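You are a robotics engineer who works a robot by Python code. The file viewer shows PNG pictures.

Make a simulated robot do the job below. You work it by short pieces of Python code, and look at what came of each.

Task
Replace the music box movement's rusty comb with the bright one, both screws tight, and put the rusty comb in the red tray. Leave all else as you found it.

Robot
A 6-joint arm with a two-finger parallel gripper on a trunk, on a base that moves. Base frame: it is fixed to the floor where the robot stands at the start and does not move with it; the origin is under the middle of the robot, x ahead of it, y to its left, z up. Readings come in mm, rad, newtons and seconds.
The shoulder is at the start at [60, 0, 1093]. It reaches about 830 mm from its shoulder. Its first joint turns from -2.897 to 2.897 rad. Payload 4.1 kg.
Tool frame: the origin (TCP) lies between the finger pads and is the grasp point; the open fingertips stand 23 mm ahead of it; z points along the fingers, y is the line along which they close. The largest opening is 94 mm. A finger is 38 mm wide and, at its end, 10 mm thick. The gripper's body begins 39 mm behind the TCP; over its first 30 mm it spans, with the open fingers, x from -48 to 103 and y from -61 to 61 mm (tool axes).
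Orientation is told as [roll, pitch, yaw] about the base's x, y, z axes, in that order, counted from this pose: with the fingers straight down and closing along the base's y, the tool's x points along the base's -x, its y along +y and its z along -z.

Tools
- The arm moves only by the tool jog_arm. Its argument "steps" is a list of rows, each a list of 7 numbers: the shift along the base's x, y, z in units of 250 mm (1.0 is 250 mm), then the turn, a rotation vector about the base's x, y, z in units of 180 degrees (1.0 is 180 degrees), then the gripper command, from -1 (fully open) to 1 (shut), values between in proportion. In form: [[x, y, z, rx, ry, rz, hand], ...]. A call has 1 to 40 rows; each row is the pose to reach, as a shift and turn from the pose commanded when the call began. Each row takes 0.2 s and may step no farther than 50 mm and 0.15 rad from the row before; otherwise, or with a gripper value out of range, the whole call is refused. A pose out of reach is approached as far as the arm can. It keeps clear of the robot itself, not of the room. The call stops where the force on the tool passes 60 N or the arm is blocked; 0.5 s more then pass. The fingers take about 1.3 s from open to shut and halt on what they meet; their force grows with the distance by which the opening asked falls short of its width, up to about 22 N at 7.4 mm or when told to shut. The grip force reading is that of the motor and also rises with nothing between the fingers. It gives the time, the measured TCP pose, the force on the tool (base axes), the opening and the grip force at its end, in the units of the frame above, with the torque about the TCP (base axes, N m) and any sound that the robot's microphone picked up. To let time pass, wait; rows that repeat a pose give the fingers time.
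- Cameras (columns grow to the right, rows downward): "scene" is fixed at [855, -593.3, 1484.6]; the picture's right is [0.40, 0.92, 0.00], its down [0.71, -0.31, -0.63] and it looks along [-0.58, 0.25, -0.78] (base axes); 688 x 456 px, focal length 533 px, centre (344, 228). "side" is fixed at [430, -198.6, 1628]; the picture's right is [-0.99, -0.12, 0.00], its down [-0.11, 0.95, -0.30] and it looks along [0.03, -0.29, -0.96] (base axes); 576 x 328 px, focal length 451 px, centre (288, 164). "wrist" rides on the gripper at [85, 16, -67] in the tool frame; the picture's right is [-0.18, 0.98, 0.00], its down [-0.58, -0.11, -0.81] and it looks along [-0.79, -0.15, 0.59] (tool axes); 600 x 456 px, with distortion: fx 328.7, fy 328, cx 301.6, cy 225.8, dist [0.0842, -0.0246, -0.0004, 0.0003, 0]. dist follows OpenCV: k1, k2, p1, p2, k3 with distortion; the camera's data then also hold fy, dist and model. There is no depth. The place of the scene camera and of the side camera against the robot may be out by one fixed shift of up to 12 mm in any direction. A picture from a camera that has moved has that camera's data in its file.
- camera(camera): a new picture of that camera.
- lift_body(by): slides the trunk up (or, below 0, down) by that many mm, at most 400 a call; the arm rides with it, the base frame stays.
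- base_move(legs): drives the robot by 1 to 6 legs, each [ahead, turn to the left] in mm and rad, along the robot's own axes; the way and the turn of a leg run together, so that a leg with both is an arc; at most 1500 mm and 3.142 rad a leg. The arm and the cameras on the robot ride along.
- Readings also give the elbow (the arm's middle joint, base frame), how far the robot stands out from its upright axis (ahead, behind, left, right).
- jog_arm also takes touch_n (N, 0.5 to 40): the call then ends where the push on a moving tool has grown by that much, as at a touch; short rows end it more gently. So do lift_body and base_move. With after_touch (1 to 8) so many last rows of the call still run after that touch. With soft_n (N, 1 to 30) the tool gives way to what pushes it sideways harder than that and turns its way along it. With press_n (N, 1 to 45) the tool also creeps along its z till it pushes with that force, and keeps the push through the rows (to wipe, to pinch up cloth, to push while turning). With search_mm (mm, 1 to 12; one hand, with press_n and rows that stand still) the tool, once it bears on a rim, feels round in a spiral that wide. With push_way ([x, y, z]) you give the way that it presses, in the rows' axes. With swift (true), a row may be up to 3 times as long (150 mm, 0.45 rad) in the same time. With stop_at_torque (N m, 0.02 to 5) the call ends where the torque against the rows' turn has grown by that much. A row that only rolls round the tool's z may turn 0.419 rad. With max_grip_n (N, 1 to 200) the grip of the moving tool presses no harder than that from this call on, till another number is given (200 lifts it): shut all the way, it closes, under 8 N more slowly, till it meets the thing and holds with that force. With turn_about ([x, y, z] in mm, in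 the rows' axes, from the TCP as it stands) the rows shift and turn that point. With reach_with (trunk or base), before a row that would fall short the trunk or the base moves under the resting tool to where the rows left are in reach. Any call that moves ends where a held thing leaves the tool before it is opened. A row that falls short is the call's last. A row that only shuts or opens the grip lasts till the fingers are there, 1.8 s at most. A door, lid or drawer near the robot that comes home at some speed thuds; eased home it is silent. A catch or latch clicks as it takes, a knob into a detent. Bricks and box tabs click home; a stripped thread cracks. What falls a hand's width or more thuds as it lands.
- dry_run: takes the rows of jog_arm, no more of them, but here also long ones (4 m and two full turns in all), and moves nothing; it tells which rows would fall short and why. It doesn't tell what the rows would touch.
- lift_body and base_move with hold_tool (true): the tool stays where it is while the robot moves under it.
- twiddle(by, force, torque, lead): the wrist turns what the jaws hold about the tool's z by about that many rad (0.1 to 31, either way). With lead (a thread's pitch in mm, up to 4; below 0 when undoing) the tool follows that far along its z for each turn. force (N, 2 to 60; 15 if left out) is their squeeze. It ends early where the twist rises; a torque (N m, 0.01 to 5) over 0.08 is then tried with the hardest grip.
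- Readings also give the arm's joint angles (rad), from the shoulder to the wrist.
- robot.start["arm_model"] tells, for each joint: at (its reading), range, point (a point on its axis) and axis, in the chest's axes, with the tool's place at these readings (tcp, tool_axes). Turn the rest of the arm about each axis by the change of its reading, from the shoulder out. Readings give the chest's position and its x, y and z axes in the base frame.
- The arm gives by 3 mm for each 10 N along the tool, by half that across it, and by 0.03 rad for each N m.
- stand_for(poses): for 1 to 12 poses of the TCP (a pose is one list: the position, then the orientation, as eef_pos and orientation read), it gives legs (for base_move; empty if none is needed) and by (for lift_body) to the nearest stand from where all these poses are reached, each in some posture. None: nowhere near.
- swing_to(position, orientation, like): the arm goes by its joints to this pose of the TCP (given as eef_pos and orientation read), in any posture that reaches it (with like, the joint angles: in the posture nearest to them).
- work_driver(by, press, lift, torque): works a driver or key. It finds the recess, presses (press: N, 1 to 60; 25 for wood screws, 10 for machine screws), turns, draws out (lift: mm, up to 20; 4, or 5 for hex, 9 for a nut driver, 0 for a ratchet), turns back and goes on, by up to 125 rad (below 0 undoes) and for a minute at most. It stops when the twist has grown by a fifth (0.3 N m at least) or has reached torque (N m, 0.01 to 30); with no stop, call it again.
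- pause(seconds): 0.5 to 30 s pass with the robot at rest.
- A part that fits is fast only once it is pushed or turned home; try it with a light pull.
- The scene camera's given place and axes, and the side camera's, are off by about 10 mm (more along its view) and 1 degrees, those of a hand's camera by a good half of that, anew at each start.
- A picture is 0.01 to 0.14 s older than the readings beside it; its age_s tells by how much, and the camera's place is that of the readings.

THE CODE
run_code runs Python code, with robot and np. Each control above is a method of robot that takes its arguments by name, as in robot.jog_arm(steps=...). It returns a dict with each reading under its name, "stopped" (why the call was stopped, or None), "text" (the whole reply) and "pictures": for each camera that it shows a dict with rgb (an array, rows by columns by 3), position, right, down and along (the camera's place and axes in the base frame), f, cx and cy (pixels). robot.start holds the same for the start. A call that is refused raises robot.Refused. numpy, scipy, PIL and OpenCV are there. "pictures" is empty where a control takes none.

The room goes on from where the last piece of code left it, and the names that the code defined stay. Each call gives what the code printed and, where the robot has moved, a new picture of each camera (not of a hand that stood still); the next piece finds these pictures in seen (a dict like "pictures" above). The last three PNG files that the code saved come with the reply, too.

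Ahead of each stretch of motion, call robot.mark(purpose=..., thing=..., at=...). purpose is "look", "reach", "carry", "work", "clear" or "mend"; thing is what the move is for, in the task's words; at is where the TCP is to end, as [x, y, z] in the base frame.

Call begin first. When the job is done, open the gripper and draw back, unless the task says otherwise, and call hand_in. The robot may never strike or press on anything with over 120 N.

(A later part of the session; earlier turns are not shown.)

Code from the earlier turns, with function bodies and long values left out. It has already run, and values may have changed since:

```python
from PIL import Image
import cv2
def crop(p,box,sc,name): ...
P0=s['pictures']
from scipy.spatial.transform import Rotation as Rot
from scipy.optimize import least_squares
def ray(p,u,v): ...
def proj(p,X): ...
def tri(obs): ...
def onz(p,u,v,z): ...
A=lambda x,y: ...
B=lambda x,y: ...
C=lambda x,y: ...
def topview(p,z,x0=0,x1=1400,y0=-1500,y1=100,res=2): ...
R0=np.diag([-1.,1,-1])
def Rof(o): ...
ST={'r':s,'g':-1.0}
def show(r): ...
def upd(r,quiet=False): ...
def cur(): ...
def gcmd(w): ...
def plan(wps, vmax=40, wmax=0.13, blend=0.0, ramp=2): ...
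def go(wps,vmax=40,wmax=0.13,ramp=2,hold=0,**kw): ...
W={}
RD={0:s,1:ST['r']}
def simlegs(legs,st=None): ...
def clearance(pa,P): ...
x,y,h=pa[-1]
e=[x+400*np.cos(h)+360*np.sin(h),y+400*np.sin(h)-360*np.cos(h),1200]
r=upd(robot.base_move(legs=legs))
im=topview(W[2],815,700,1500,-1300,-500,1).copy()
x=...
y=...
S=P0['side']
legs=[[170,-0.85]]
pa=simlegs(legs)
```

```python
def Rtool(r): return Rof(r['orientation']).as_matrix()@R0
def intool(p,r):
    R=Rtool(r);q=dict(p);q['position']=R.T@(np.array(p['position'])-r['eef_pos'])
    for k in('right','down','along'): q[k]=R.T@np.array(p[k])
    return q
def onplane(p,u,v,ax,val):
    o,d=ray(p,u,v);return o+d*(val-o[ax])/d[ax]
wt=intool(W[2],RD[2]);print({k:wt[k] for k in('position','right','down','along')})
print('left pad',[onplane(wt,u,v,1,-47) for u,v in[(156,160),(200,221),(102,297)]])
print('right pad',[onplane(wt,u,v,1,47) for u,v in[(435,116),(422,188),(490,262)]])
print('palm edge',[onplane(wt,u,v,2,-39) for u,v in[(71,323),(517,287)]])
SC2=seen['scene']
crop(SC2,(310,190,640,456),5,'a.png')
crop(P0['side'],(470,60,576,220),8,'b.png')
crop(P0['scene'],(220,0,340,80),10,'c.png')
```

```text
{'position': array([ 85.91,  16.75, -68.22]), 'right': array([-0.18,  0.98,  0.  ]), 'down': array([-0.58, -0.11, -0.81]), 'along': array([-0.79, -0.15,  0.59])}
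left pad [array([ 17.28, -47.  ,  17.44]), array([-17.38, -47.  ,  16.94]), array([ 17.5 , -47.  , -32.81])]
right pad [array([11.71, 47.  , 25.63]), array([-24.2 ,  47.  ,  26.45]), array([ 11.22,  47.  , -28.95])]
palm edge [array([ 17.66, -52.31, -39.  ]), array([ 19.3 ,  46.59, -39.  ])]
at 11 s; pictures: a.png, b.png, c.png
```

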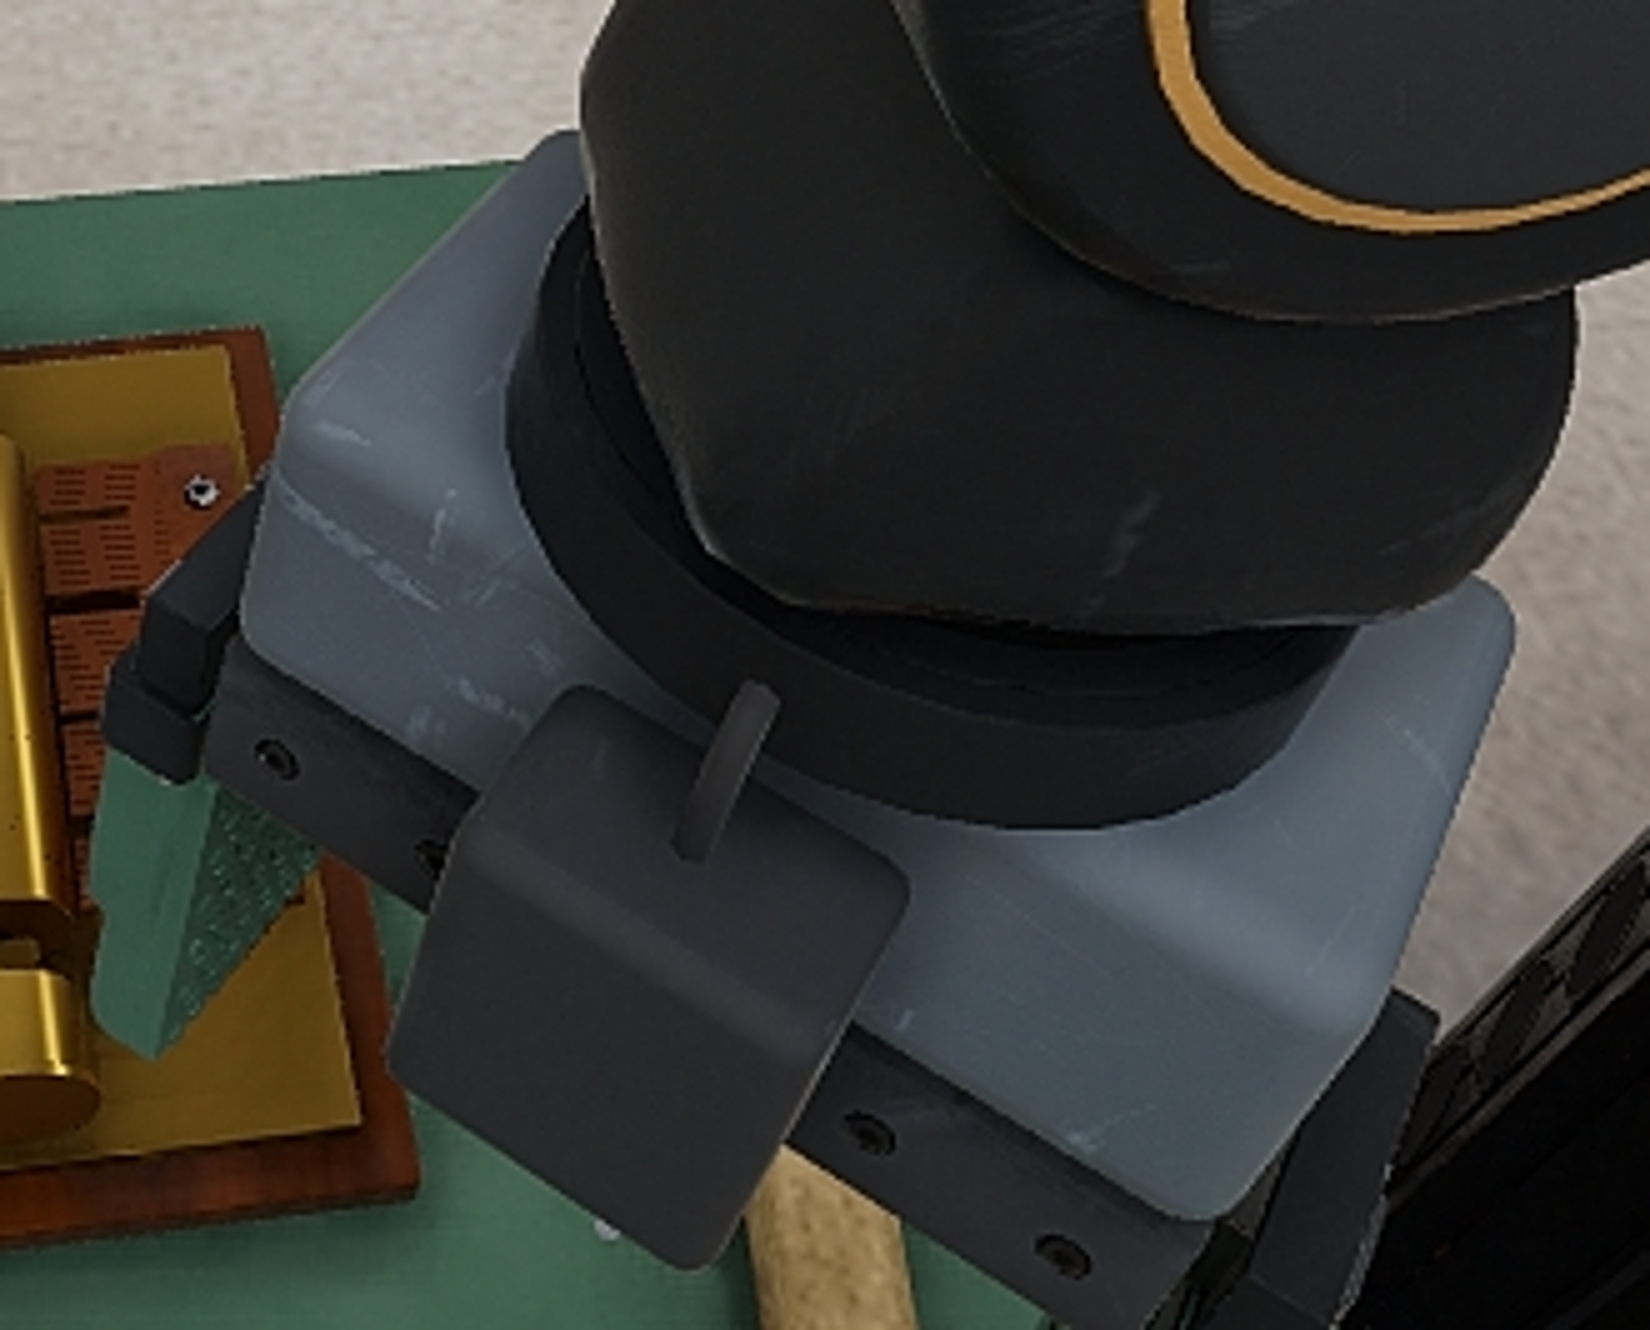

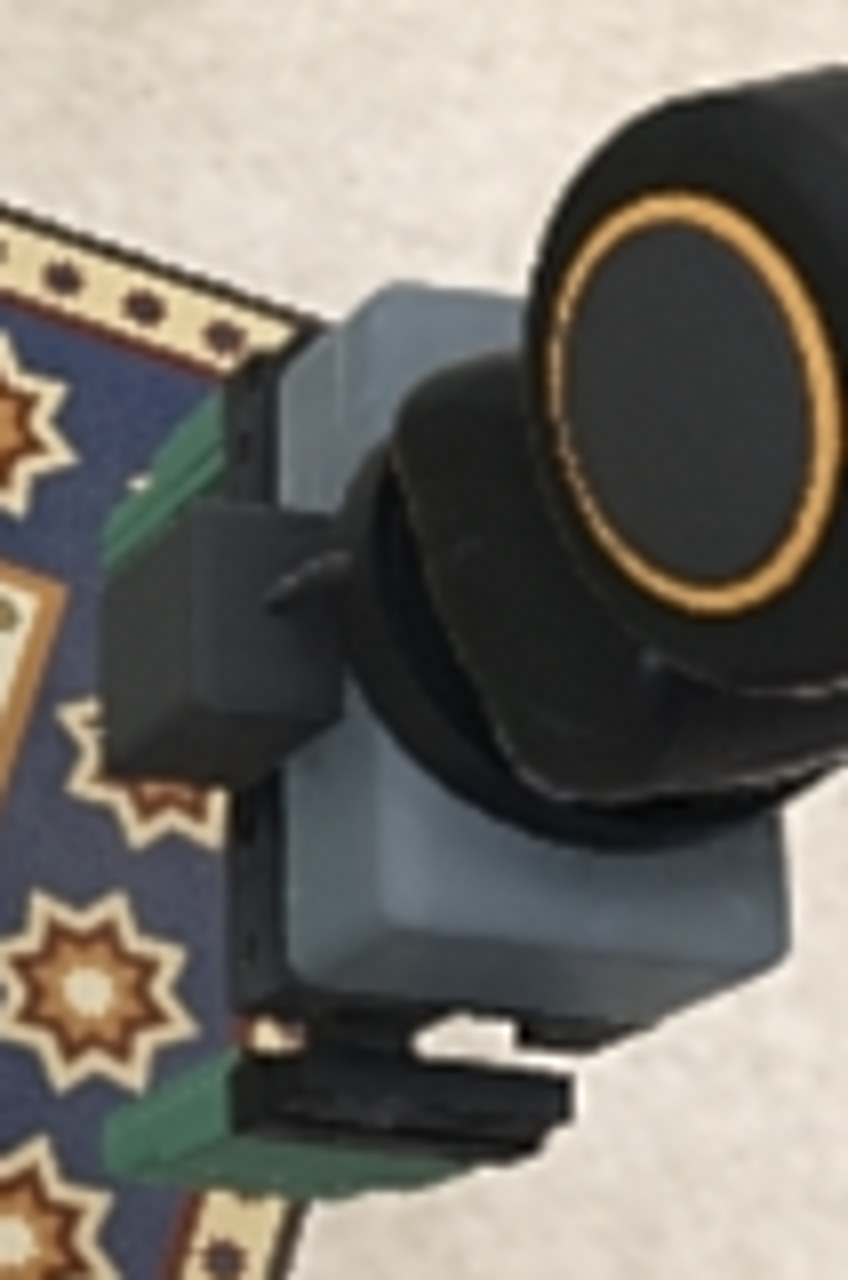

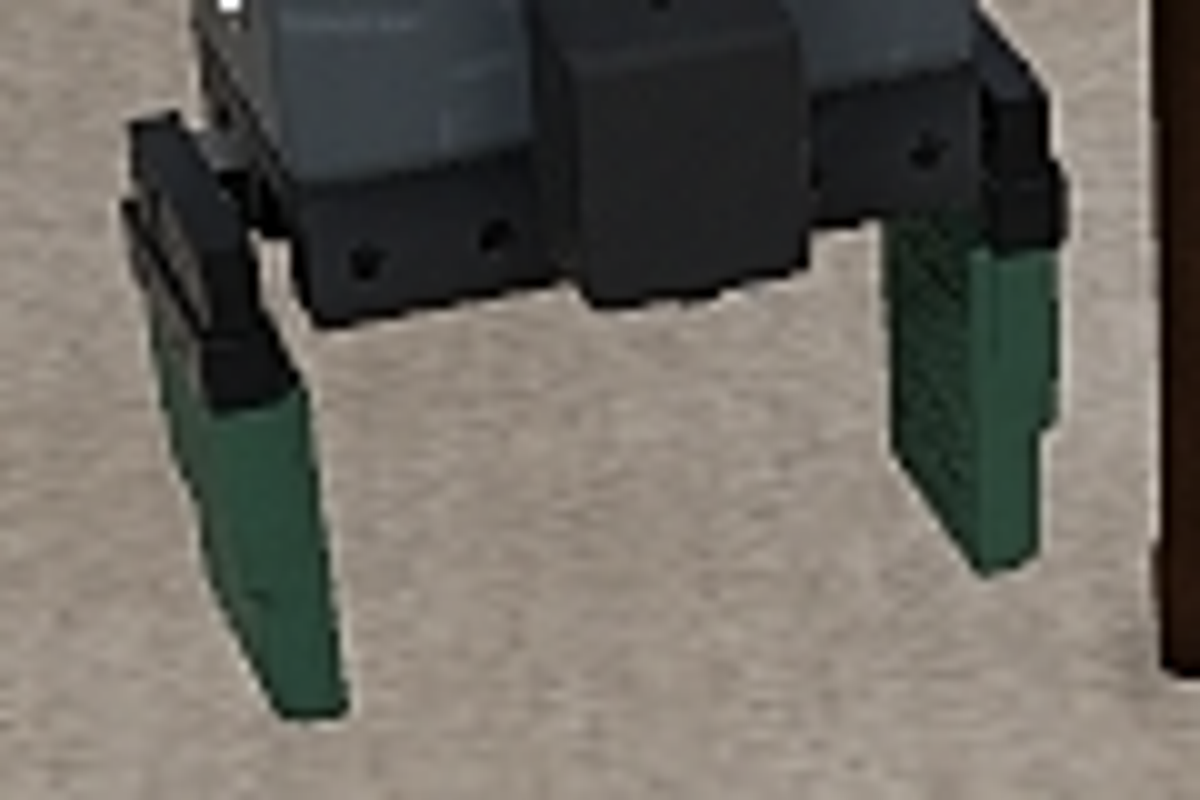

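```python
def show(r):
    print('t',r['time_s'],'pos',r['eef_pos'],'ori',r['orientation'],'F',r['ft_force'],'M',r['moment'],'w',r['grip_width'],'gf',r['finger_force'],'stop',r['stopped'])
    print('   q',r['joint angles'],'base',r['robot x, y, heading'],'trunk',r['trunk travel left (down, up)'])
    known=('time_s','eef_pos','orientation','ft_force','moment','grip_width','finger_force','joint angles','elbow','trunk travel','robot x','stands out','chest')
    ex=[l for l in r['text'].split('\n') if not l.startswith(known)]
    if ex: print('   >>',' | '.join(ex))
robot.mark(purpose='reach',thing='screwdriver',at=[1040,-775,1010])
r=upd(robot.base_move(legs=[[140,-0.84]],hold_tool=True))
W[3]=robot.camera(camera='wrist')['pictures']['wrist'];RD[3]=ST['r']
Image.fromarray(W[3]['rgb']).save('a.png')
wp=[([1040,-775,1010],[0,0.7,-3.46],gcmd(56))]
print(robot.dry_run(steps=plan(wp))['text'],len(plan(wp)))
```

```text
t 18.2 pos [772.2, -505.5, 1199.6] ori [0.004, -0.194, -1.012] F [-1.1, 1.0, -0.4] M [0.01, 0.0, -0.06] w 94.1 gf 0.0 stop None
   q [0.065, -0.138, 0.0, 1.923, 0.162, 1.241, -0.948] base [883.8, -110.6, -1.85] trunk [-523.0, 67.0]
every row is in reach 23
at 18 s; pictures: scene, wrist, side, a.png
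```

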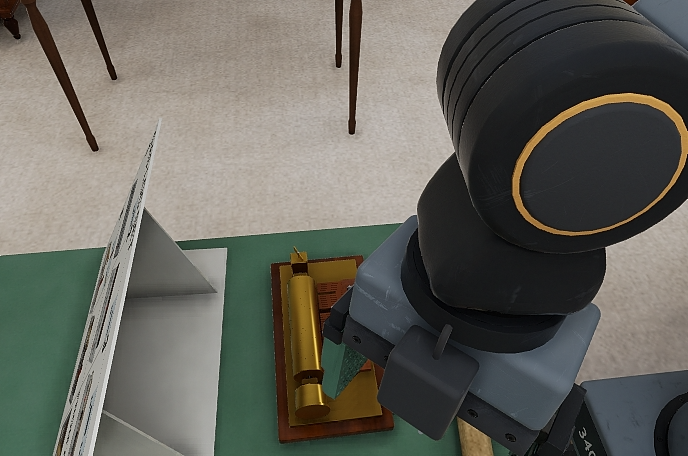

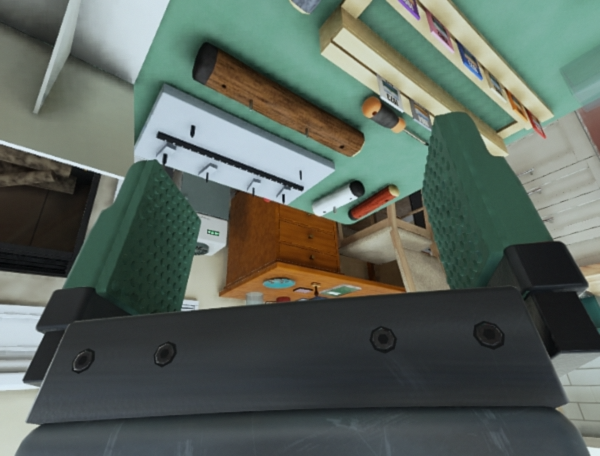

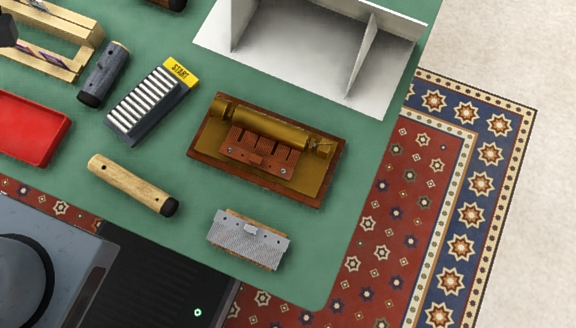

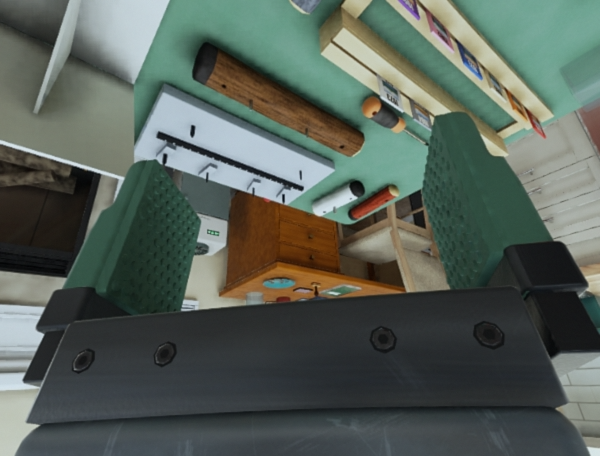

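```python
robot.mark(purpose='reach',thing='screwdriver',at=[1040,-775,1010])
r=go([([1040,-775,1010],[0,0.7,-3.46],None)])
def snap(cam='wrist',n=4):
    ps=[robot.camera(camera=cam)['pictures'][cam] for i in range(n)]
    p=dict(ps[-1]);p['rgb']=np.mean([q['rgb'] for q in ps],0).round().astype(np.uint8);return p
def wsnap(n=4):
    k=max(W)+1;W[k]=snap('wrist',n);RD[k]=ST['r'];print('W',k);return W[k]
crop(wsnap(),(100,0,500,320),4,'a.png')
```

```text
t 23.8 pos [1040.0, -772.4, 1010.4] ori [-0.007, 0.695, 2.819] F [0.1, -0.1, -0.2] M [0.0, 0.01, -0.01] w 94.1 gf 0.0 stop None
   q [-0.394, 0.866, 0.0, 1.185, 0.808, 0.941, 1.562] base [883.8, -110.6, -1.85] trunk [-523.0, 67.0]
   >> joints allow a turn about the tool's z of: [1.396, -4.538]
W 4
at 24 s; pictures: scene, wrist, side, a.png
```

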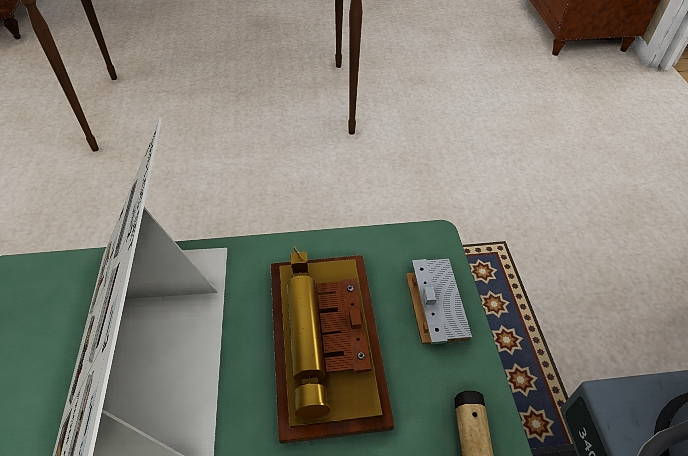

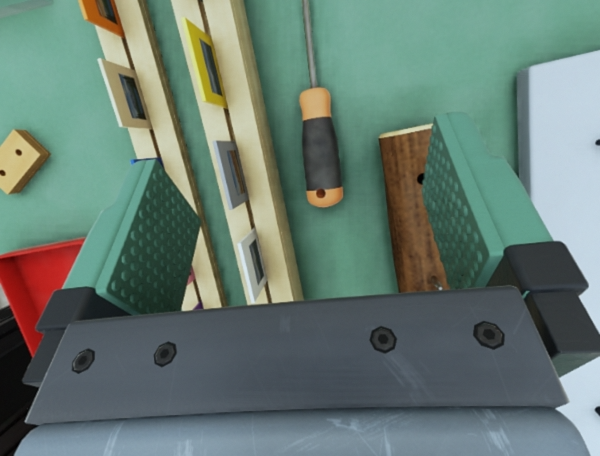

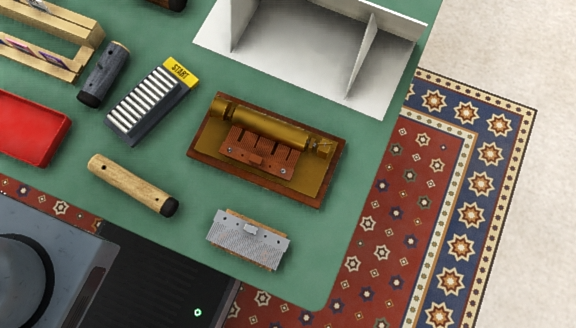

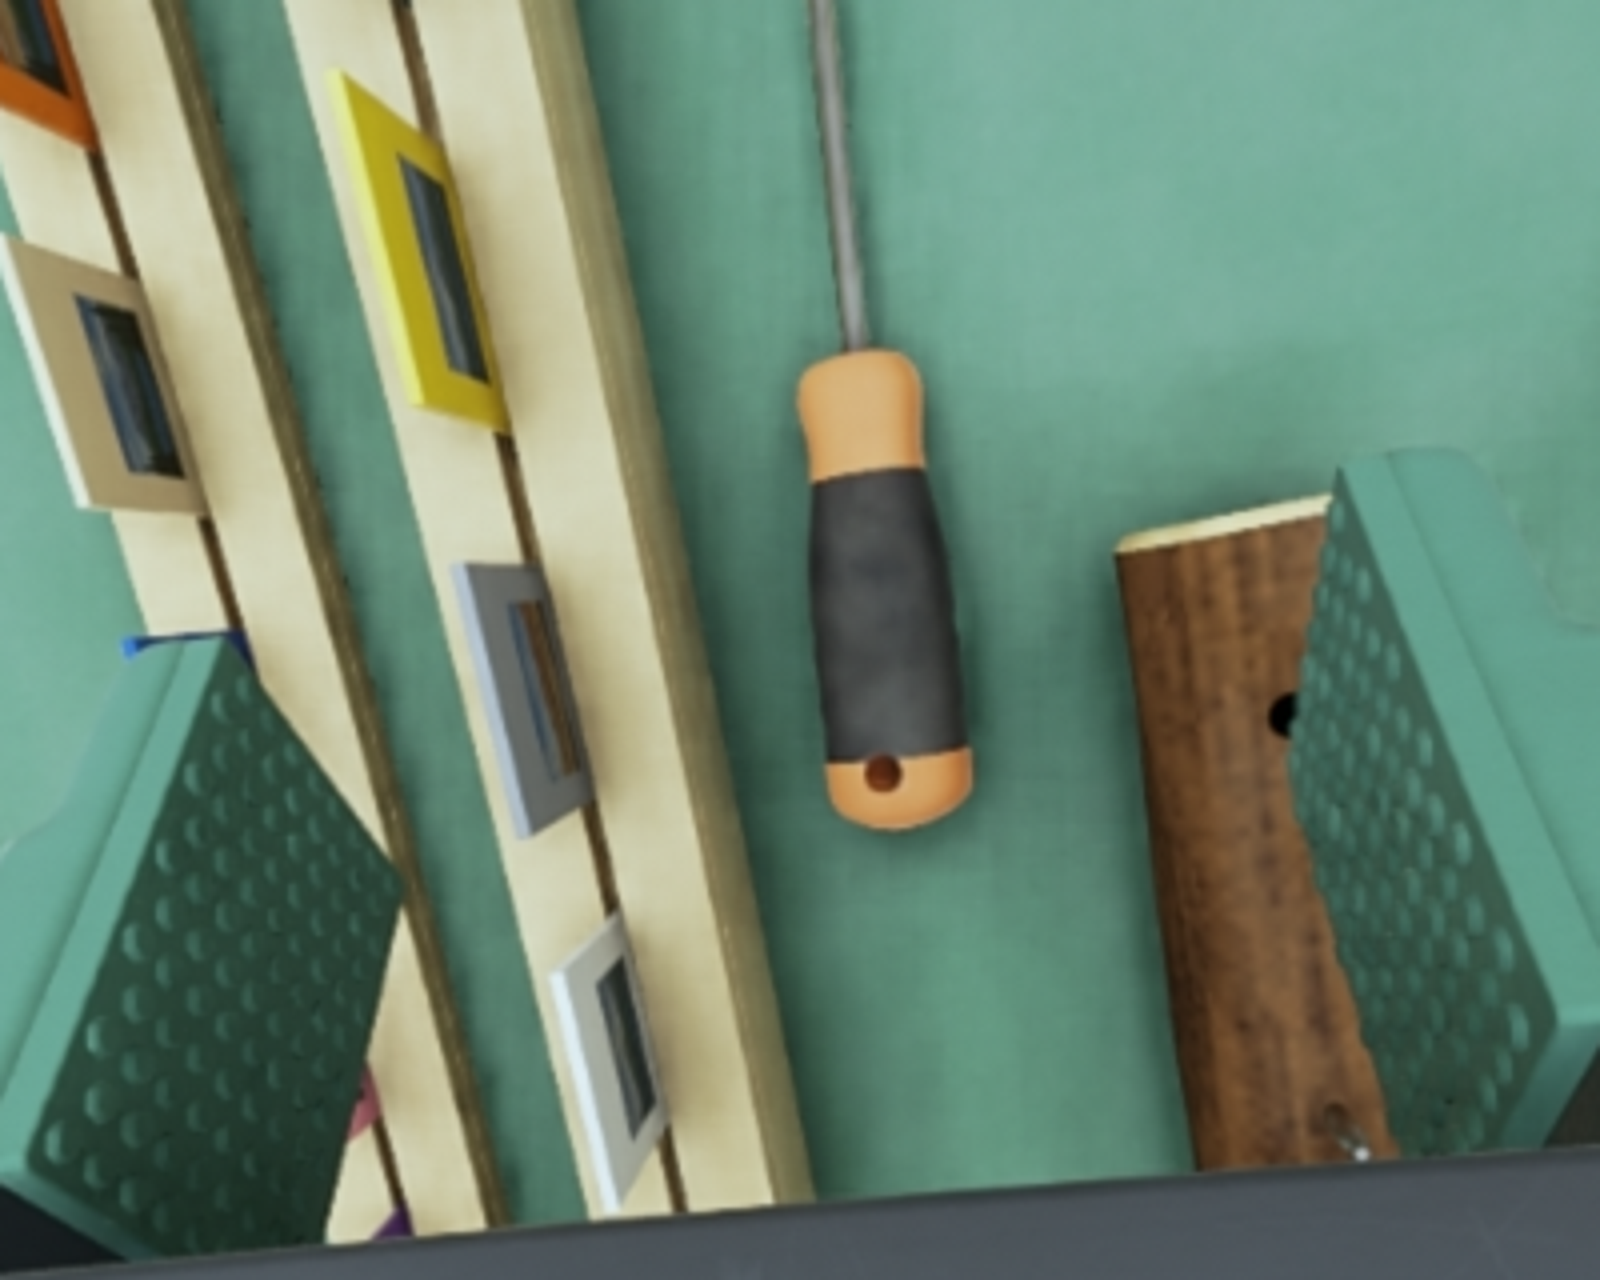

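```python
crop(W[1],(150,0,400,180),7,'a.png')
crop(W[4],(0,100,120,300),7,'b.png')
```

```text
at 24 s; pictures: a.png, b.png
```

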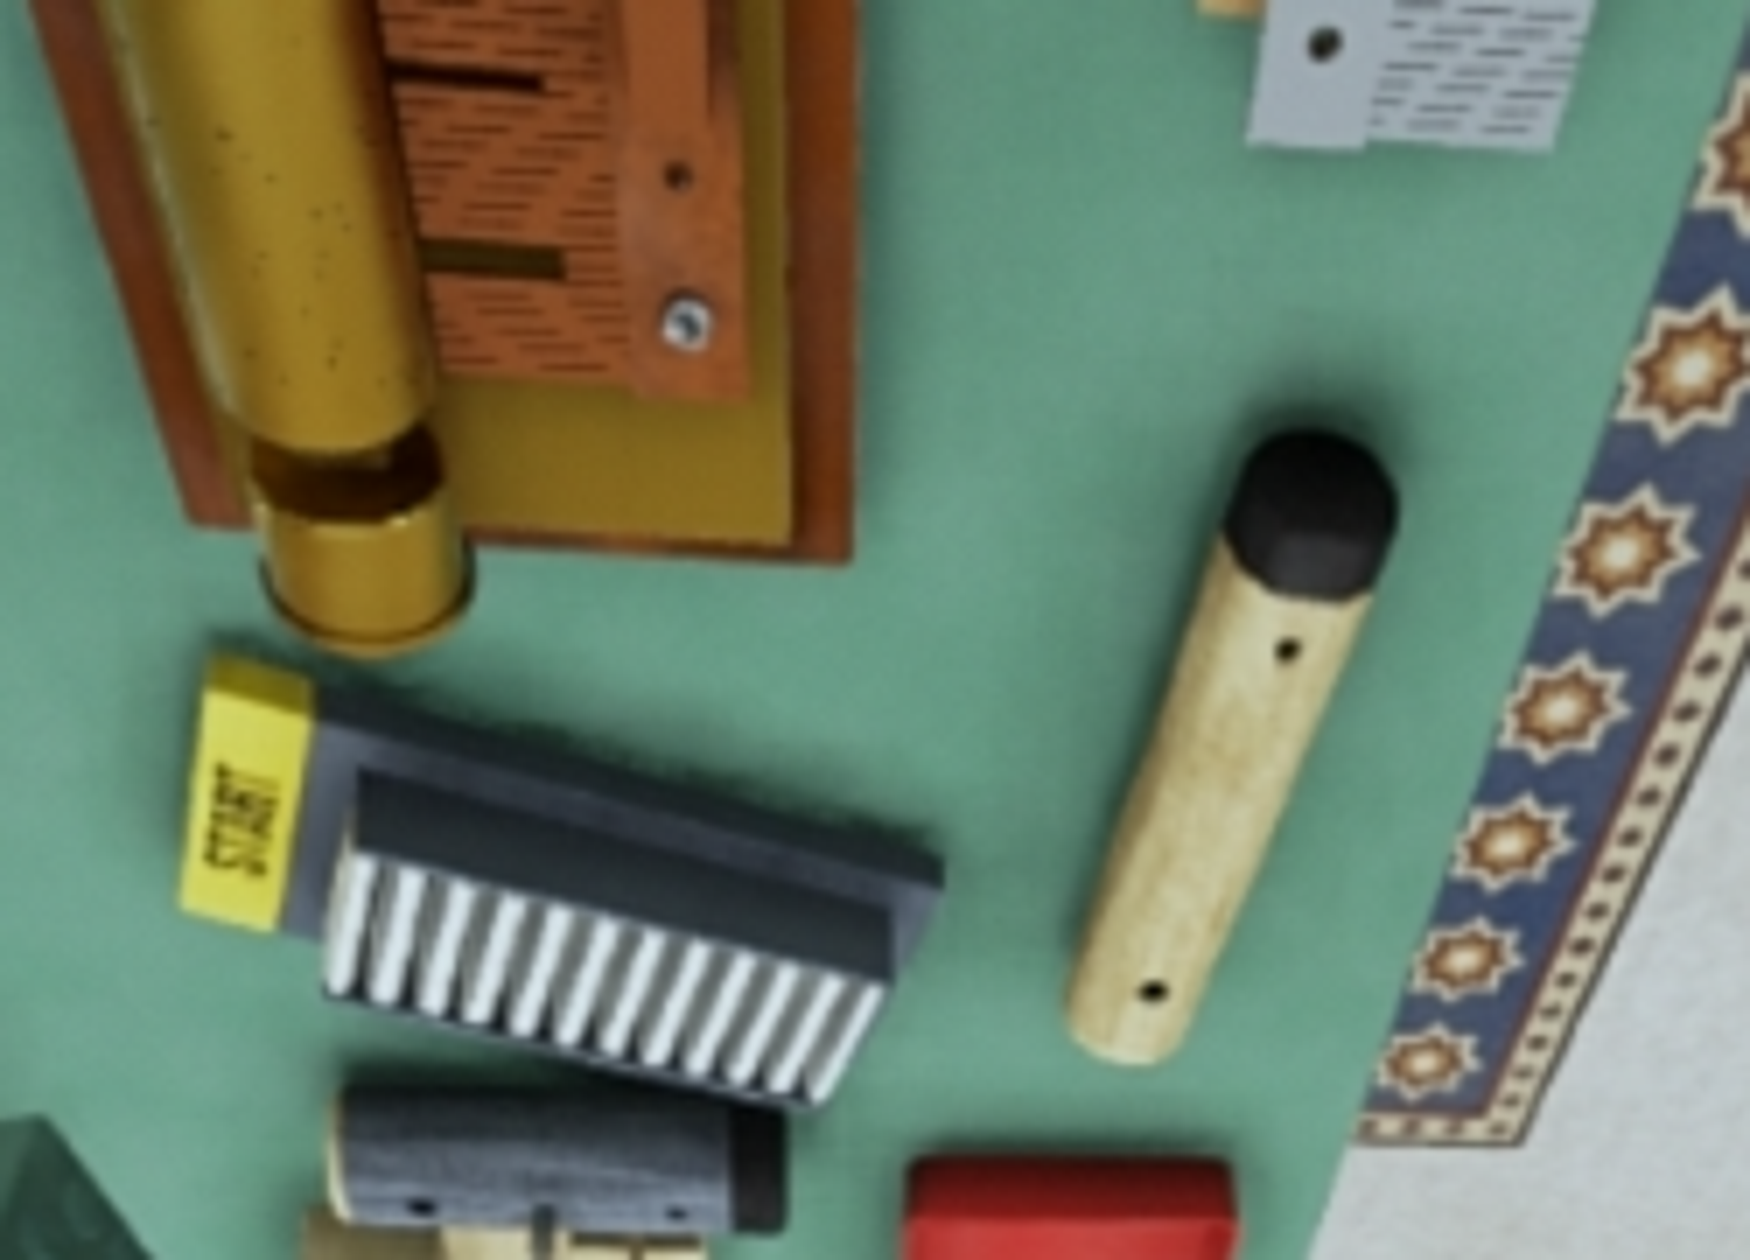

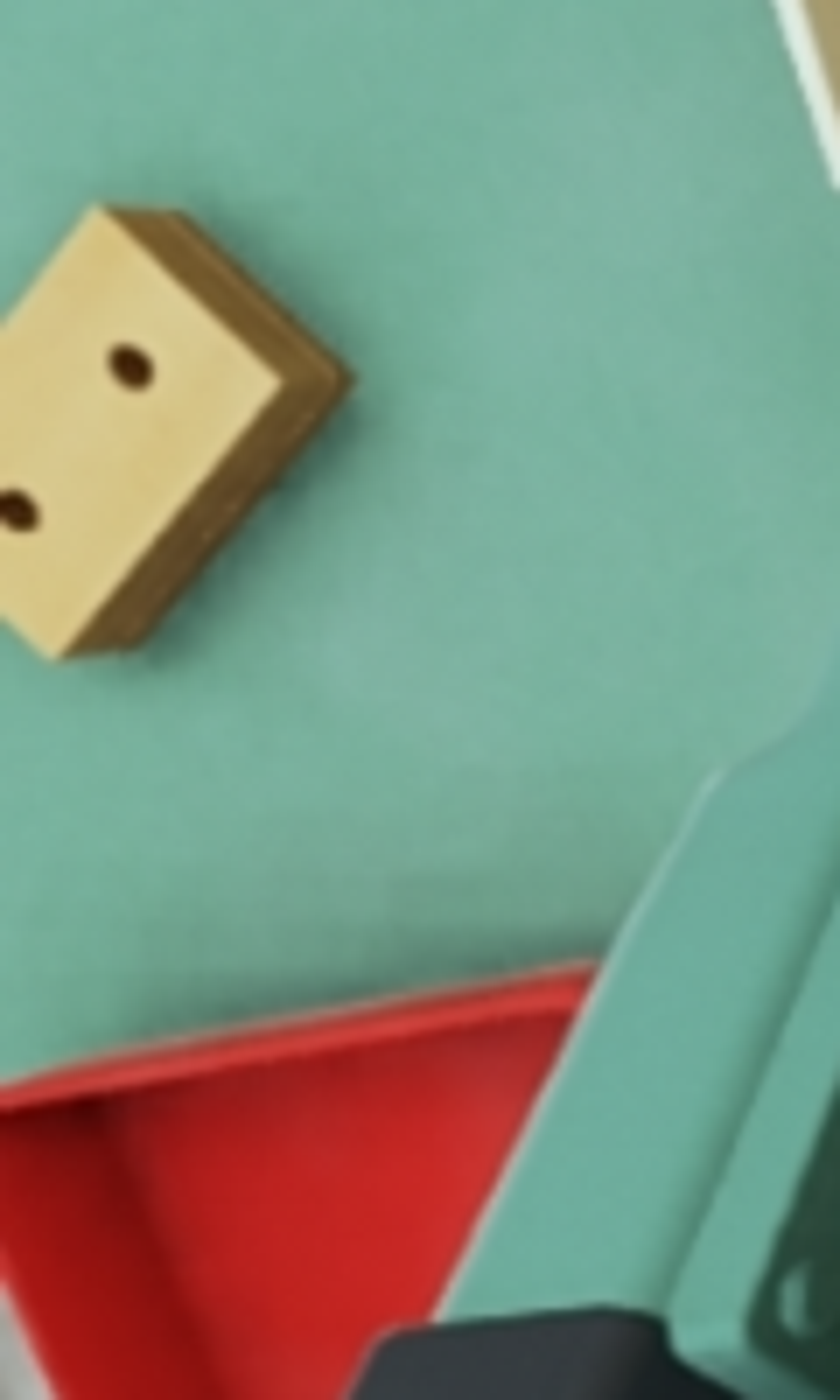

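```python
from scipy.sparse import lil_matrix
OBS={}
def ob(view,org,sc,**kw):
    for k,(x,y) in kw.items(): OBS.setdefault(k,{})[view]=(org[0]+x/sc,org[1]+y/sc)
ob('scene',(250,220),6,s1=(601,411),s2=(667,814),h1=(1029,293),h2=(1050,376),h3=(1099,564),h4=(1121,658),brass1=(632,236),brass2=(178,279),brass3=(792,1166),wood1=(675,211),wood2=(125,262),cb1=(972,241),cb2=(1089,733),cb3=(1333,700),p1=(615,506),p2=(648,716),la=(1348,1167))
ob('side',(180,80),7,s1=(720,637),s2=(348,488),h1=(689,1134),h2=(597,1094),h3=(402,1009),h4=(314,969),brass1=(944,826),brass2=(1105,436),brass3=(97,484),wood1=(972,897),wood2=(1161,421),cb1=(773,1125),cb2=(269,904),cb3=(180,1110),p1=(629,604),p2=(436,526))
ob(0,(230,140),7,s1=(695,597),s2=(628,853),h1=(1285,402),h2=(1240,481),h3=(1156,629),h4=(1121,691),brass1=(833,270),brass2=(220,238),wood1=(915,195),wood2=(148,152),cb1=(1262,338),cb2=(1056,726),cb3=(1290,735),p1=(672,660),la=(1049,966),y1=(92,1060))
ob('side',(0,0),3,la=(471,598),lb=(312,502))
ob('side',(0,0),7,ga=(773,367),gb=(636,593),y1=(1196,394),rk=(680,152))
ob(1,(150,0),7,s2=(687,323),h4=(1324,44),cb2=(1246,143),cb3=(1553,151),p2=(678,176),brass3=(790,543),la=(1287,650),lb=(1153,991),ga=(420,1206),gb=(677,1213),y1=(179,908))
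ob(1,(180,140),8,rk=(95,392),b1=(904,665),b2=(976,646),bc1=(892,692),bc2=(850,657),bc3=(992,616))
ob(1,(0,120),7,dl=(815,321))
ob(2,(300,40),9,rk=(155,108),dh=(641,646),lh=(349,944),c1=(686,500),c2=(893,636),c3=(990,706),c4=(1160,812))
ob(2,(130,0),6,dl=(542,503),pc=(1212,1008))
ob(4,(100,0),4,dh=(883,773),lh=(1290,714),c1=(610,1210),c2=(560,975),c3=(527,835),c4=(462,564))
ob(4,(0,100),7,b1=(131,367),b2=(17,511),bc1=(96,203),bc2=(283,380),bc3=(57,660))
ob(4,(0,0),1,pc=(528.5,66))
ob('scene',(0,0),3,wb=(682,743));ob('side',(0,0),3,wb=(1146,362));ob(0,(0,0),3,wb=(571,350))
# gripper's own marks in the wrist picture (fingers open)
GF=np.array([(249,1083),(495,1062),(1149,1019),(1466,1004),(215,968),(1548,858),(468,480),(602,662),(1304,348),(1268,565)])/3
def gpts(g):
    xs,zs,y1,y2,yw,xp,zp=g
    return np.array([(xs,-y1,zs),(xs,-y2,zs),(xs,y2,zs),(xs,y1,zs),(xs,-yw,-39),(xs,yw,-39),(xp,-47,zp),(-xp,-47,zp),(xp,47,zp),(-xp,47,zp)])
def ortho(p):
    M=np.array([p['right'],p['down'],p['along']]);u,_,vt=np.linalg.svd(M);M=u@vt
    q={k:v for k,v in p.items() if k!='rgb'};q['right'],q['down'],q['along']=M;return q
def pert(p,d):
    q=dict(p);R=Rot.from_rotvec(d[3:]).as_matrix();q['position']=p['position']+d[:3]
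    for k in('right','down','along'): q[k]=R@p[k]
    return q
wts=[intool(W[k],RD[k]) for k in W]
WT0=dict(wts[0])
for k in('position','right','down','along'): WT0[k]=np.mean([w[k] for w in wts],0)
WT0=ortho(WT0);print([w['position'] for w in wts])
def toolpose(p):
    q=ortho(p);M=np.array([q['right'],q['down'],q['along']]).T;M0=np.array([WT0['right'],WT0['down'],WT0['along']]).T
    R=M@M0.T;return R,q['position']-R@WT0['position']
def wcam(p,wt):
    R,t=toolpose(p);q=dict(p);q['position']=t+R@wt['position']
    for k in('right','down','along'): q[k]=R@wt[k]
    return q
CAL={};PT={}
def bundle(verbose=True,extra=None):
    names=[k for k in OBS if len(OBS[k])>1];vs=sorted({v for k in names for v in OBS[k] if not isinstance(v,str)})
    raw={'scene':ortho(P0['scene']),'side':ortho(P0['side']),**{v:W[v] for v in vs}}
    X0=np.array([tri([(raw[v],*uv) for v,uv in OBS[k].items()])[0] for k in names])
    g0=np.array([20,-50,38,22,49,17.5,22.]);nv=len(vs)
    byv={v:([i for i,k in enumerate(names) if v in OBS[k]],np.array([OBS[k][v] for k in names if v in OBS[k]])) for v in raw}
    def cams(x):
        wt=pert(WT0,x[:6]);c={'scene':pert(raw['scene'],x[6:12]),'side':pert(raw['side'],x[12:18])}
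        for i,v in enumerate(vs): c[v]=pert(wcam(raw[v],wt),x[25+6*i:31+6*i])
        return wt,c
    def res(x):
        wt,c=cams(x);X=x[25+6*nv:].reshape(-1,3)
        o=[x[:6]/[4,4,4,.01,.01,.01],x[6:12]/[14,14,14,.02,.02,.02],x[12:18]/[14,14,14,.02,.02,.02],(x[18:25]-g0)/[5,5,5,5,5,.8,.8]]
        o.append(((proj(wt,gpts(x[18:25]))-GF)/np.array([.5]*4+[2.5]*6)[:,None]).ravel())
        for i,v in enumerate(vs): o.append(x[25+6*i:31+6*i]/(np.array([1,1,1,.002,.002,.002])*(2.5 if v<3 else 1)))
        for v,(ii,uv) in byv.items(): o.append(((np.atleast_2d(proj(c[v],X[ii]))-uv)/.4).ravel())
        if extra: o.append(np.array(extra(dict(zip(names,X)))))
        return np.concatenate(o)
    x0=np.r_[np.zeros(18),g0,np.zeros(6*nv),X0.ravel()]
    sol=least_squares(res,x0,x_scale='jac',loss='soft_l1',f_scale=2);x=sol.x
    wt,c=cams(x);X=x[25+6*nv:].reshape(-1,3);CAL.clear();CAL.update(c);CAL['wt']=wt;PT.update(zip(names,X))
    if verbose:
        print('cost',sol.cost,'wrist',x[:3],np.degrees(x[3:6]),'scene',x[6:9],np.degrees(x[9:12]),'side',x[12:15],np.degrees(x[15:18]),'g',x[18:25])
        for i,v in enumerate(vs): print(' view',v,x[25+6*i:28+6*i],np.degrees(x[28+6*i:31+6*i]))
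        print('grip res',(proj(wt,gpts(x[18:25]))-GF).ravel())
        for k in names:
            if verbose is True or k in verbose: print(k,PT[k],'maxres %.1f'%max(np.abs(proj(c[v],PT[k])-uv).max() for v,uv in OBS[k].items()))
bundle()
```

```text
[array([ 84.07,  15.93, -67.58]), array([ 84.47,  17.28, -65.85]), array([ 85.91,  16.75, -68.22]), array([ 85.92,  17.32, -67.06]), array([ 84.29,  16.08, -67.71])]
cost 18.127340197040148 wrist [2.1  1.47 0.05] [-0.33  0.4   0.05] scene [ 2.03 -1.94 -7.2 ] [1.3  0.45 0.62] side [  8.    -1.99 -13.99] [ 0.41 -0.42  0.42] g [ 24.16 -47.64  39.05  21.42  46.2   17.37  22.08]
 view 0 [-0.17  1.18  1.18] [ 0.1  -0.12 -0.08]
 view 1 [-0.35 -0.89 -0.74] [-0.07 -0.05 -0.  ]
 view 2 [ 0.56  0.98 -1.05] [0.15 0.18 0.03]
 view 4 [-0.05 -0.18  0.2 ] [-0.02 -0.    0.03]
grip res [ 0.14 -0.07 -0.04  0.05 -0.04 -0.17  0.11  0.19 -2.11 -0.41 -1.24 -0.27 -0.16 -0.49 -1.46 -1.75 -0.75  0.18 -0.96  2.92]
s1 [ 480.49 -415.3   850.55] maxres 0.2
s2 [ 580.09 -443.12  850.79] maxres 0.2
h1 [ 473.07 -294.37  824.81] maxres 0.0
h2 [ 497.17 -301.38  824.63] maxres 0.0
h3 [ 548.71 -316.3   824.44] maxres 0.1
h4 [ 572.51 -323.63  824.41] maxres 0.1
brass1 [ 418.62 -379.88  823.98] maxres 0.2
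brass2 [ 387.97 -490.71  823.99] maxres 0.2
brass3 [ 650.77 -444.68  824.5 ] maxres 0.2
wood1 [ 409.81 -363.65  816.2 ] maxres 0.3
wood2 [ 372.38 -500.14  815.88] maxres 0.3
cb1 [ 452.94 -299.9   824.51] maxres 0.4
cb2 [ 586.64 -338.97  823.8 ] maxres 0.4
cb3 [ 600.26 -283.67  824.34] maxres 0.5
p1 [ 504.55 -422.33  848.73] maxres 0.3
p2 [ 556.15 -436.6   847.98] maxres 0.2
la [ 696.61 -341.34  831.73] maxres 0.1
y1 [ 735.98 -635.18  814.24] maxres 0.1
lb [ 805.24 -387.82  830.9 ] maxres 0.1
ga [ 848.25 -618.61  834.22] maxres 0.0
gb [ 868.4  -545.01  835.18] maxres 0.1
rk [ 885.17 -677.12  844.87] maxres 0.1
b1 [1186.88 -507.58  809.76] maxres 0.1
b2 [1178.55 -478.38  809.36] maxres 0.0
bc1 [1206.51 -517.33  809.61] maxres 0.3
bc2 [1176.13 -526.1   809.09] maxres 0.1
bc3 [1159.36 -468.39  808.17] maxres 0.2
dl [ 772.02 -771.55  846.72] maxres 0.2
dh [1026.23 -760.95  825.71] maxres 0.1
lh [1003.38 -841.11  840.72] maxres 0.3
c1 [ 976.8  -682.12  885.7 ] maxres 0.8
c2 [1023.89 -696.01  885.53] maxres 0.4
c3 [1050.18 -703.68  885.63] maxres 0.0
c4 [1097.69 -716.73  884.22] maxres 0.1
pc [1044.33 -945.04  812.94] maxres 0.3
wb [ 305.89 -552.64  802.14] maxres 0.2
at 24 s; pictures: none, as the robot has not moved
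```

```python
for i in range(3):
    c=robot.camera(camera='wrist');print({k:v for k,v in c.items() if k in('eef_pos','orientation','time_s','ft_force')},c['pictures']['wrist']['position'])
print(c['text'])
c4=CAL[4];f4=lambda x,y,z:onz(c4,100+x/4,y/4,z)
zc=811
butt=f4(903,828,zc);sh0=f4(857,350,zc);sh1=f4(822,0,zc)
d=(sh1-butt)/np.linalg.norm(sh1-butt);n=np.array([-d[1],d[0],0]);print(butt,sh0,sh1,d,np.arctan2(d[1],d[0]))
loc=lambda X:np.array([(X-butt)@d,(X-butt)@n,X[2]])
for a,b in[((826,765),(971,750)),((812,620),(955,610)),((811,482),(925,468)),((798,405),(922,392))]: print(loc(f4(*a,zc)),loc(f4(*b,zc)))
print('tip',loc(onz(CAL[2],300+1132/9,40+930/9,zc)),loc(onz(CAL[2],300+1132/9,40+930/9,zc-4)),'shaft0',loc(onz(CAL[2],300+905/9,40+790/9,zc)))
print('rack top edge',loc(f4(775,1200,845)),loc(f4(520,0,845)),'foot',loc(f4(815,1195,795)),loc(f4(575,0,795)))
print('cards',loc(PT['c1']),loc(PT['c4']),'hole',loc(PT['dh']))
print('log side',loc(f4(1115,550,820)),loc(f4(1197,1168,820)),'top',loc(PT['lh']))
print('twig',loc(tri([(CAL[4],100+1362/4,1154/4),(CAL[2],130+1043/6,820/6)])[0]))
```

```text
{} [1055.1 -794.9 1116.3]
{} [1055.1 -794.9 1116.3]
{} [1055.1 -794.9 1116.3]
taken
[1010.83 -757.79  811.  ] [1109.66 -793.49  811.  ] [1170.45 -814.96  811.  ] [ 0.94 -0.34  0.  ] -0.34393065358046093
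[ 16.73  16.52 811.  ] [ 16.76 -17.42 811.  ]
[ 50.15  15.96 811.  ] [ 48.58 -16.52 811.  ]
[ 79.79  12.72 811.  ] [ 79.45 -12.61 811.  ]
[ 95.91  13.73 811.  ] [ 94.88 -13.37 811.  ]
tip [187.53   9.83 811.  ] [192.65   7.74 807.  ] shaft0 [106.78   3.78 811.  ]
rack top edge [-77.07  35.33 845.  ] [165.54  52.51 845.  ] foot [-100.6    34.73  795.  ] [183.83  54.05 795.  ]
cards [-57.56  59.76 885.7 ] [ 67.92  67.94 884.22] hole [ 15.56   2.22 825.71]
log side [ 57.06 -51.17 820.  ] [-86.24 -61.16 820.  ] top [ 21.08 -80.95 840.72]
twig [-64.04 -86.37 863.16]
at 24 s; pictures: none, as the robot has not moved
```

```python
ST['yaw']=-3.46
def cur():
    p,o=np.array(ST['r']['eef_pos'],float),np.array(ST['r']['orientation'],float)
    o[2]+=2*np.pi*np.round((ST['yaw']-o[2])/(2*np.pi));return p,o
def go(wps,vmax=40,wmax=0.13,ramp=2,hold=0,quiet=False,**kw):
    rows=plan(wps,vmax,wmax,ramp=ramp)
    rows+= [rows[-1]]*hold
    assert len(rows)<=40,len(rows)
    r=robot.jog_arm(steps=rows,**kw);ST['g']=rows[-1][6]
    for w in wps:
        if w[1] is not None: ST['yaw']=w[1][2]
    return upd(r,quiet)
def mark(pu,th,at): robot.mark(purpose=pu,thing=th,at=[float(round(v,1)) for v in at])
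DR0=dict(butt=butt.copy(),d=d.copy(),n=n.copy())
yawD=-0.335-np.pi
G=butt+10*d-1.5*n;G[2]=823
mark('reach','screwdriver',G)
r=go([(G+[0,0,130],[0,0.4,yawD],gcmd(45)),(G+[0,0,55],[0,0.26,yawD],None)],vmax=30)
p=wcam(wsnap(),CAL['wt'])
def over(p,pts,box,sc,name,lines=()):
    im=np.array(Image.fromarray(p['rgb']).crop(box).resize((int((box[2]-box[0])*sc),int((box[3]-box[1])*sc)),Image.BICUBIC))
    f=lambda X:((np.atleast_2d(proj(p,np.array(X,float)))-box[:2])*sc).round().astype(np.int32)
    if len(pts):
        for q in f(pts): cv2.drawMarker(im,tuple(int(a) for a in q),(255,0,255),cv2.MARKER_CROSS,14,1)
    for l in lines: cv2.polylines(im,[f(l)],False,(0,255,255),1)
    Image.fromarray(im).save(name)
over(p,[butt,PT['dh'],PT['c2'],PT['c1']],(100,0,500,320),4,'a.png',[[butt+17*d+16.5*n,butt+50*d+16.5*n],[butt+17*d-16.5*n,butt+50*d-16.5*n]])
```

```text
t 25.7 pos [1020.9, -764.8, 877.9] ori [0.001, 0.263, 2.812] F [0.0, 0.6, 0.0] M [0.02, 0.03, -0.04] w 45.8 gf 0.0 stop None
   q [-0.468, 1.094, 0.0, 1.065, 0.298, 0.873, 1.909] base [883.8, -110.6, -1.85] trunk [-523.0, 67.0]
   >> joints allow a turn about the tool's z of: [1.047, -4.887]
W 5
at 26 s; pictures: scene, wrist, side, a.png
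```

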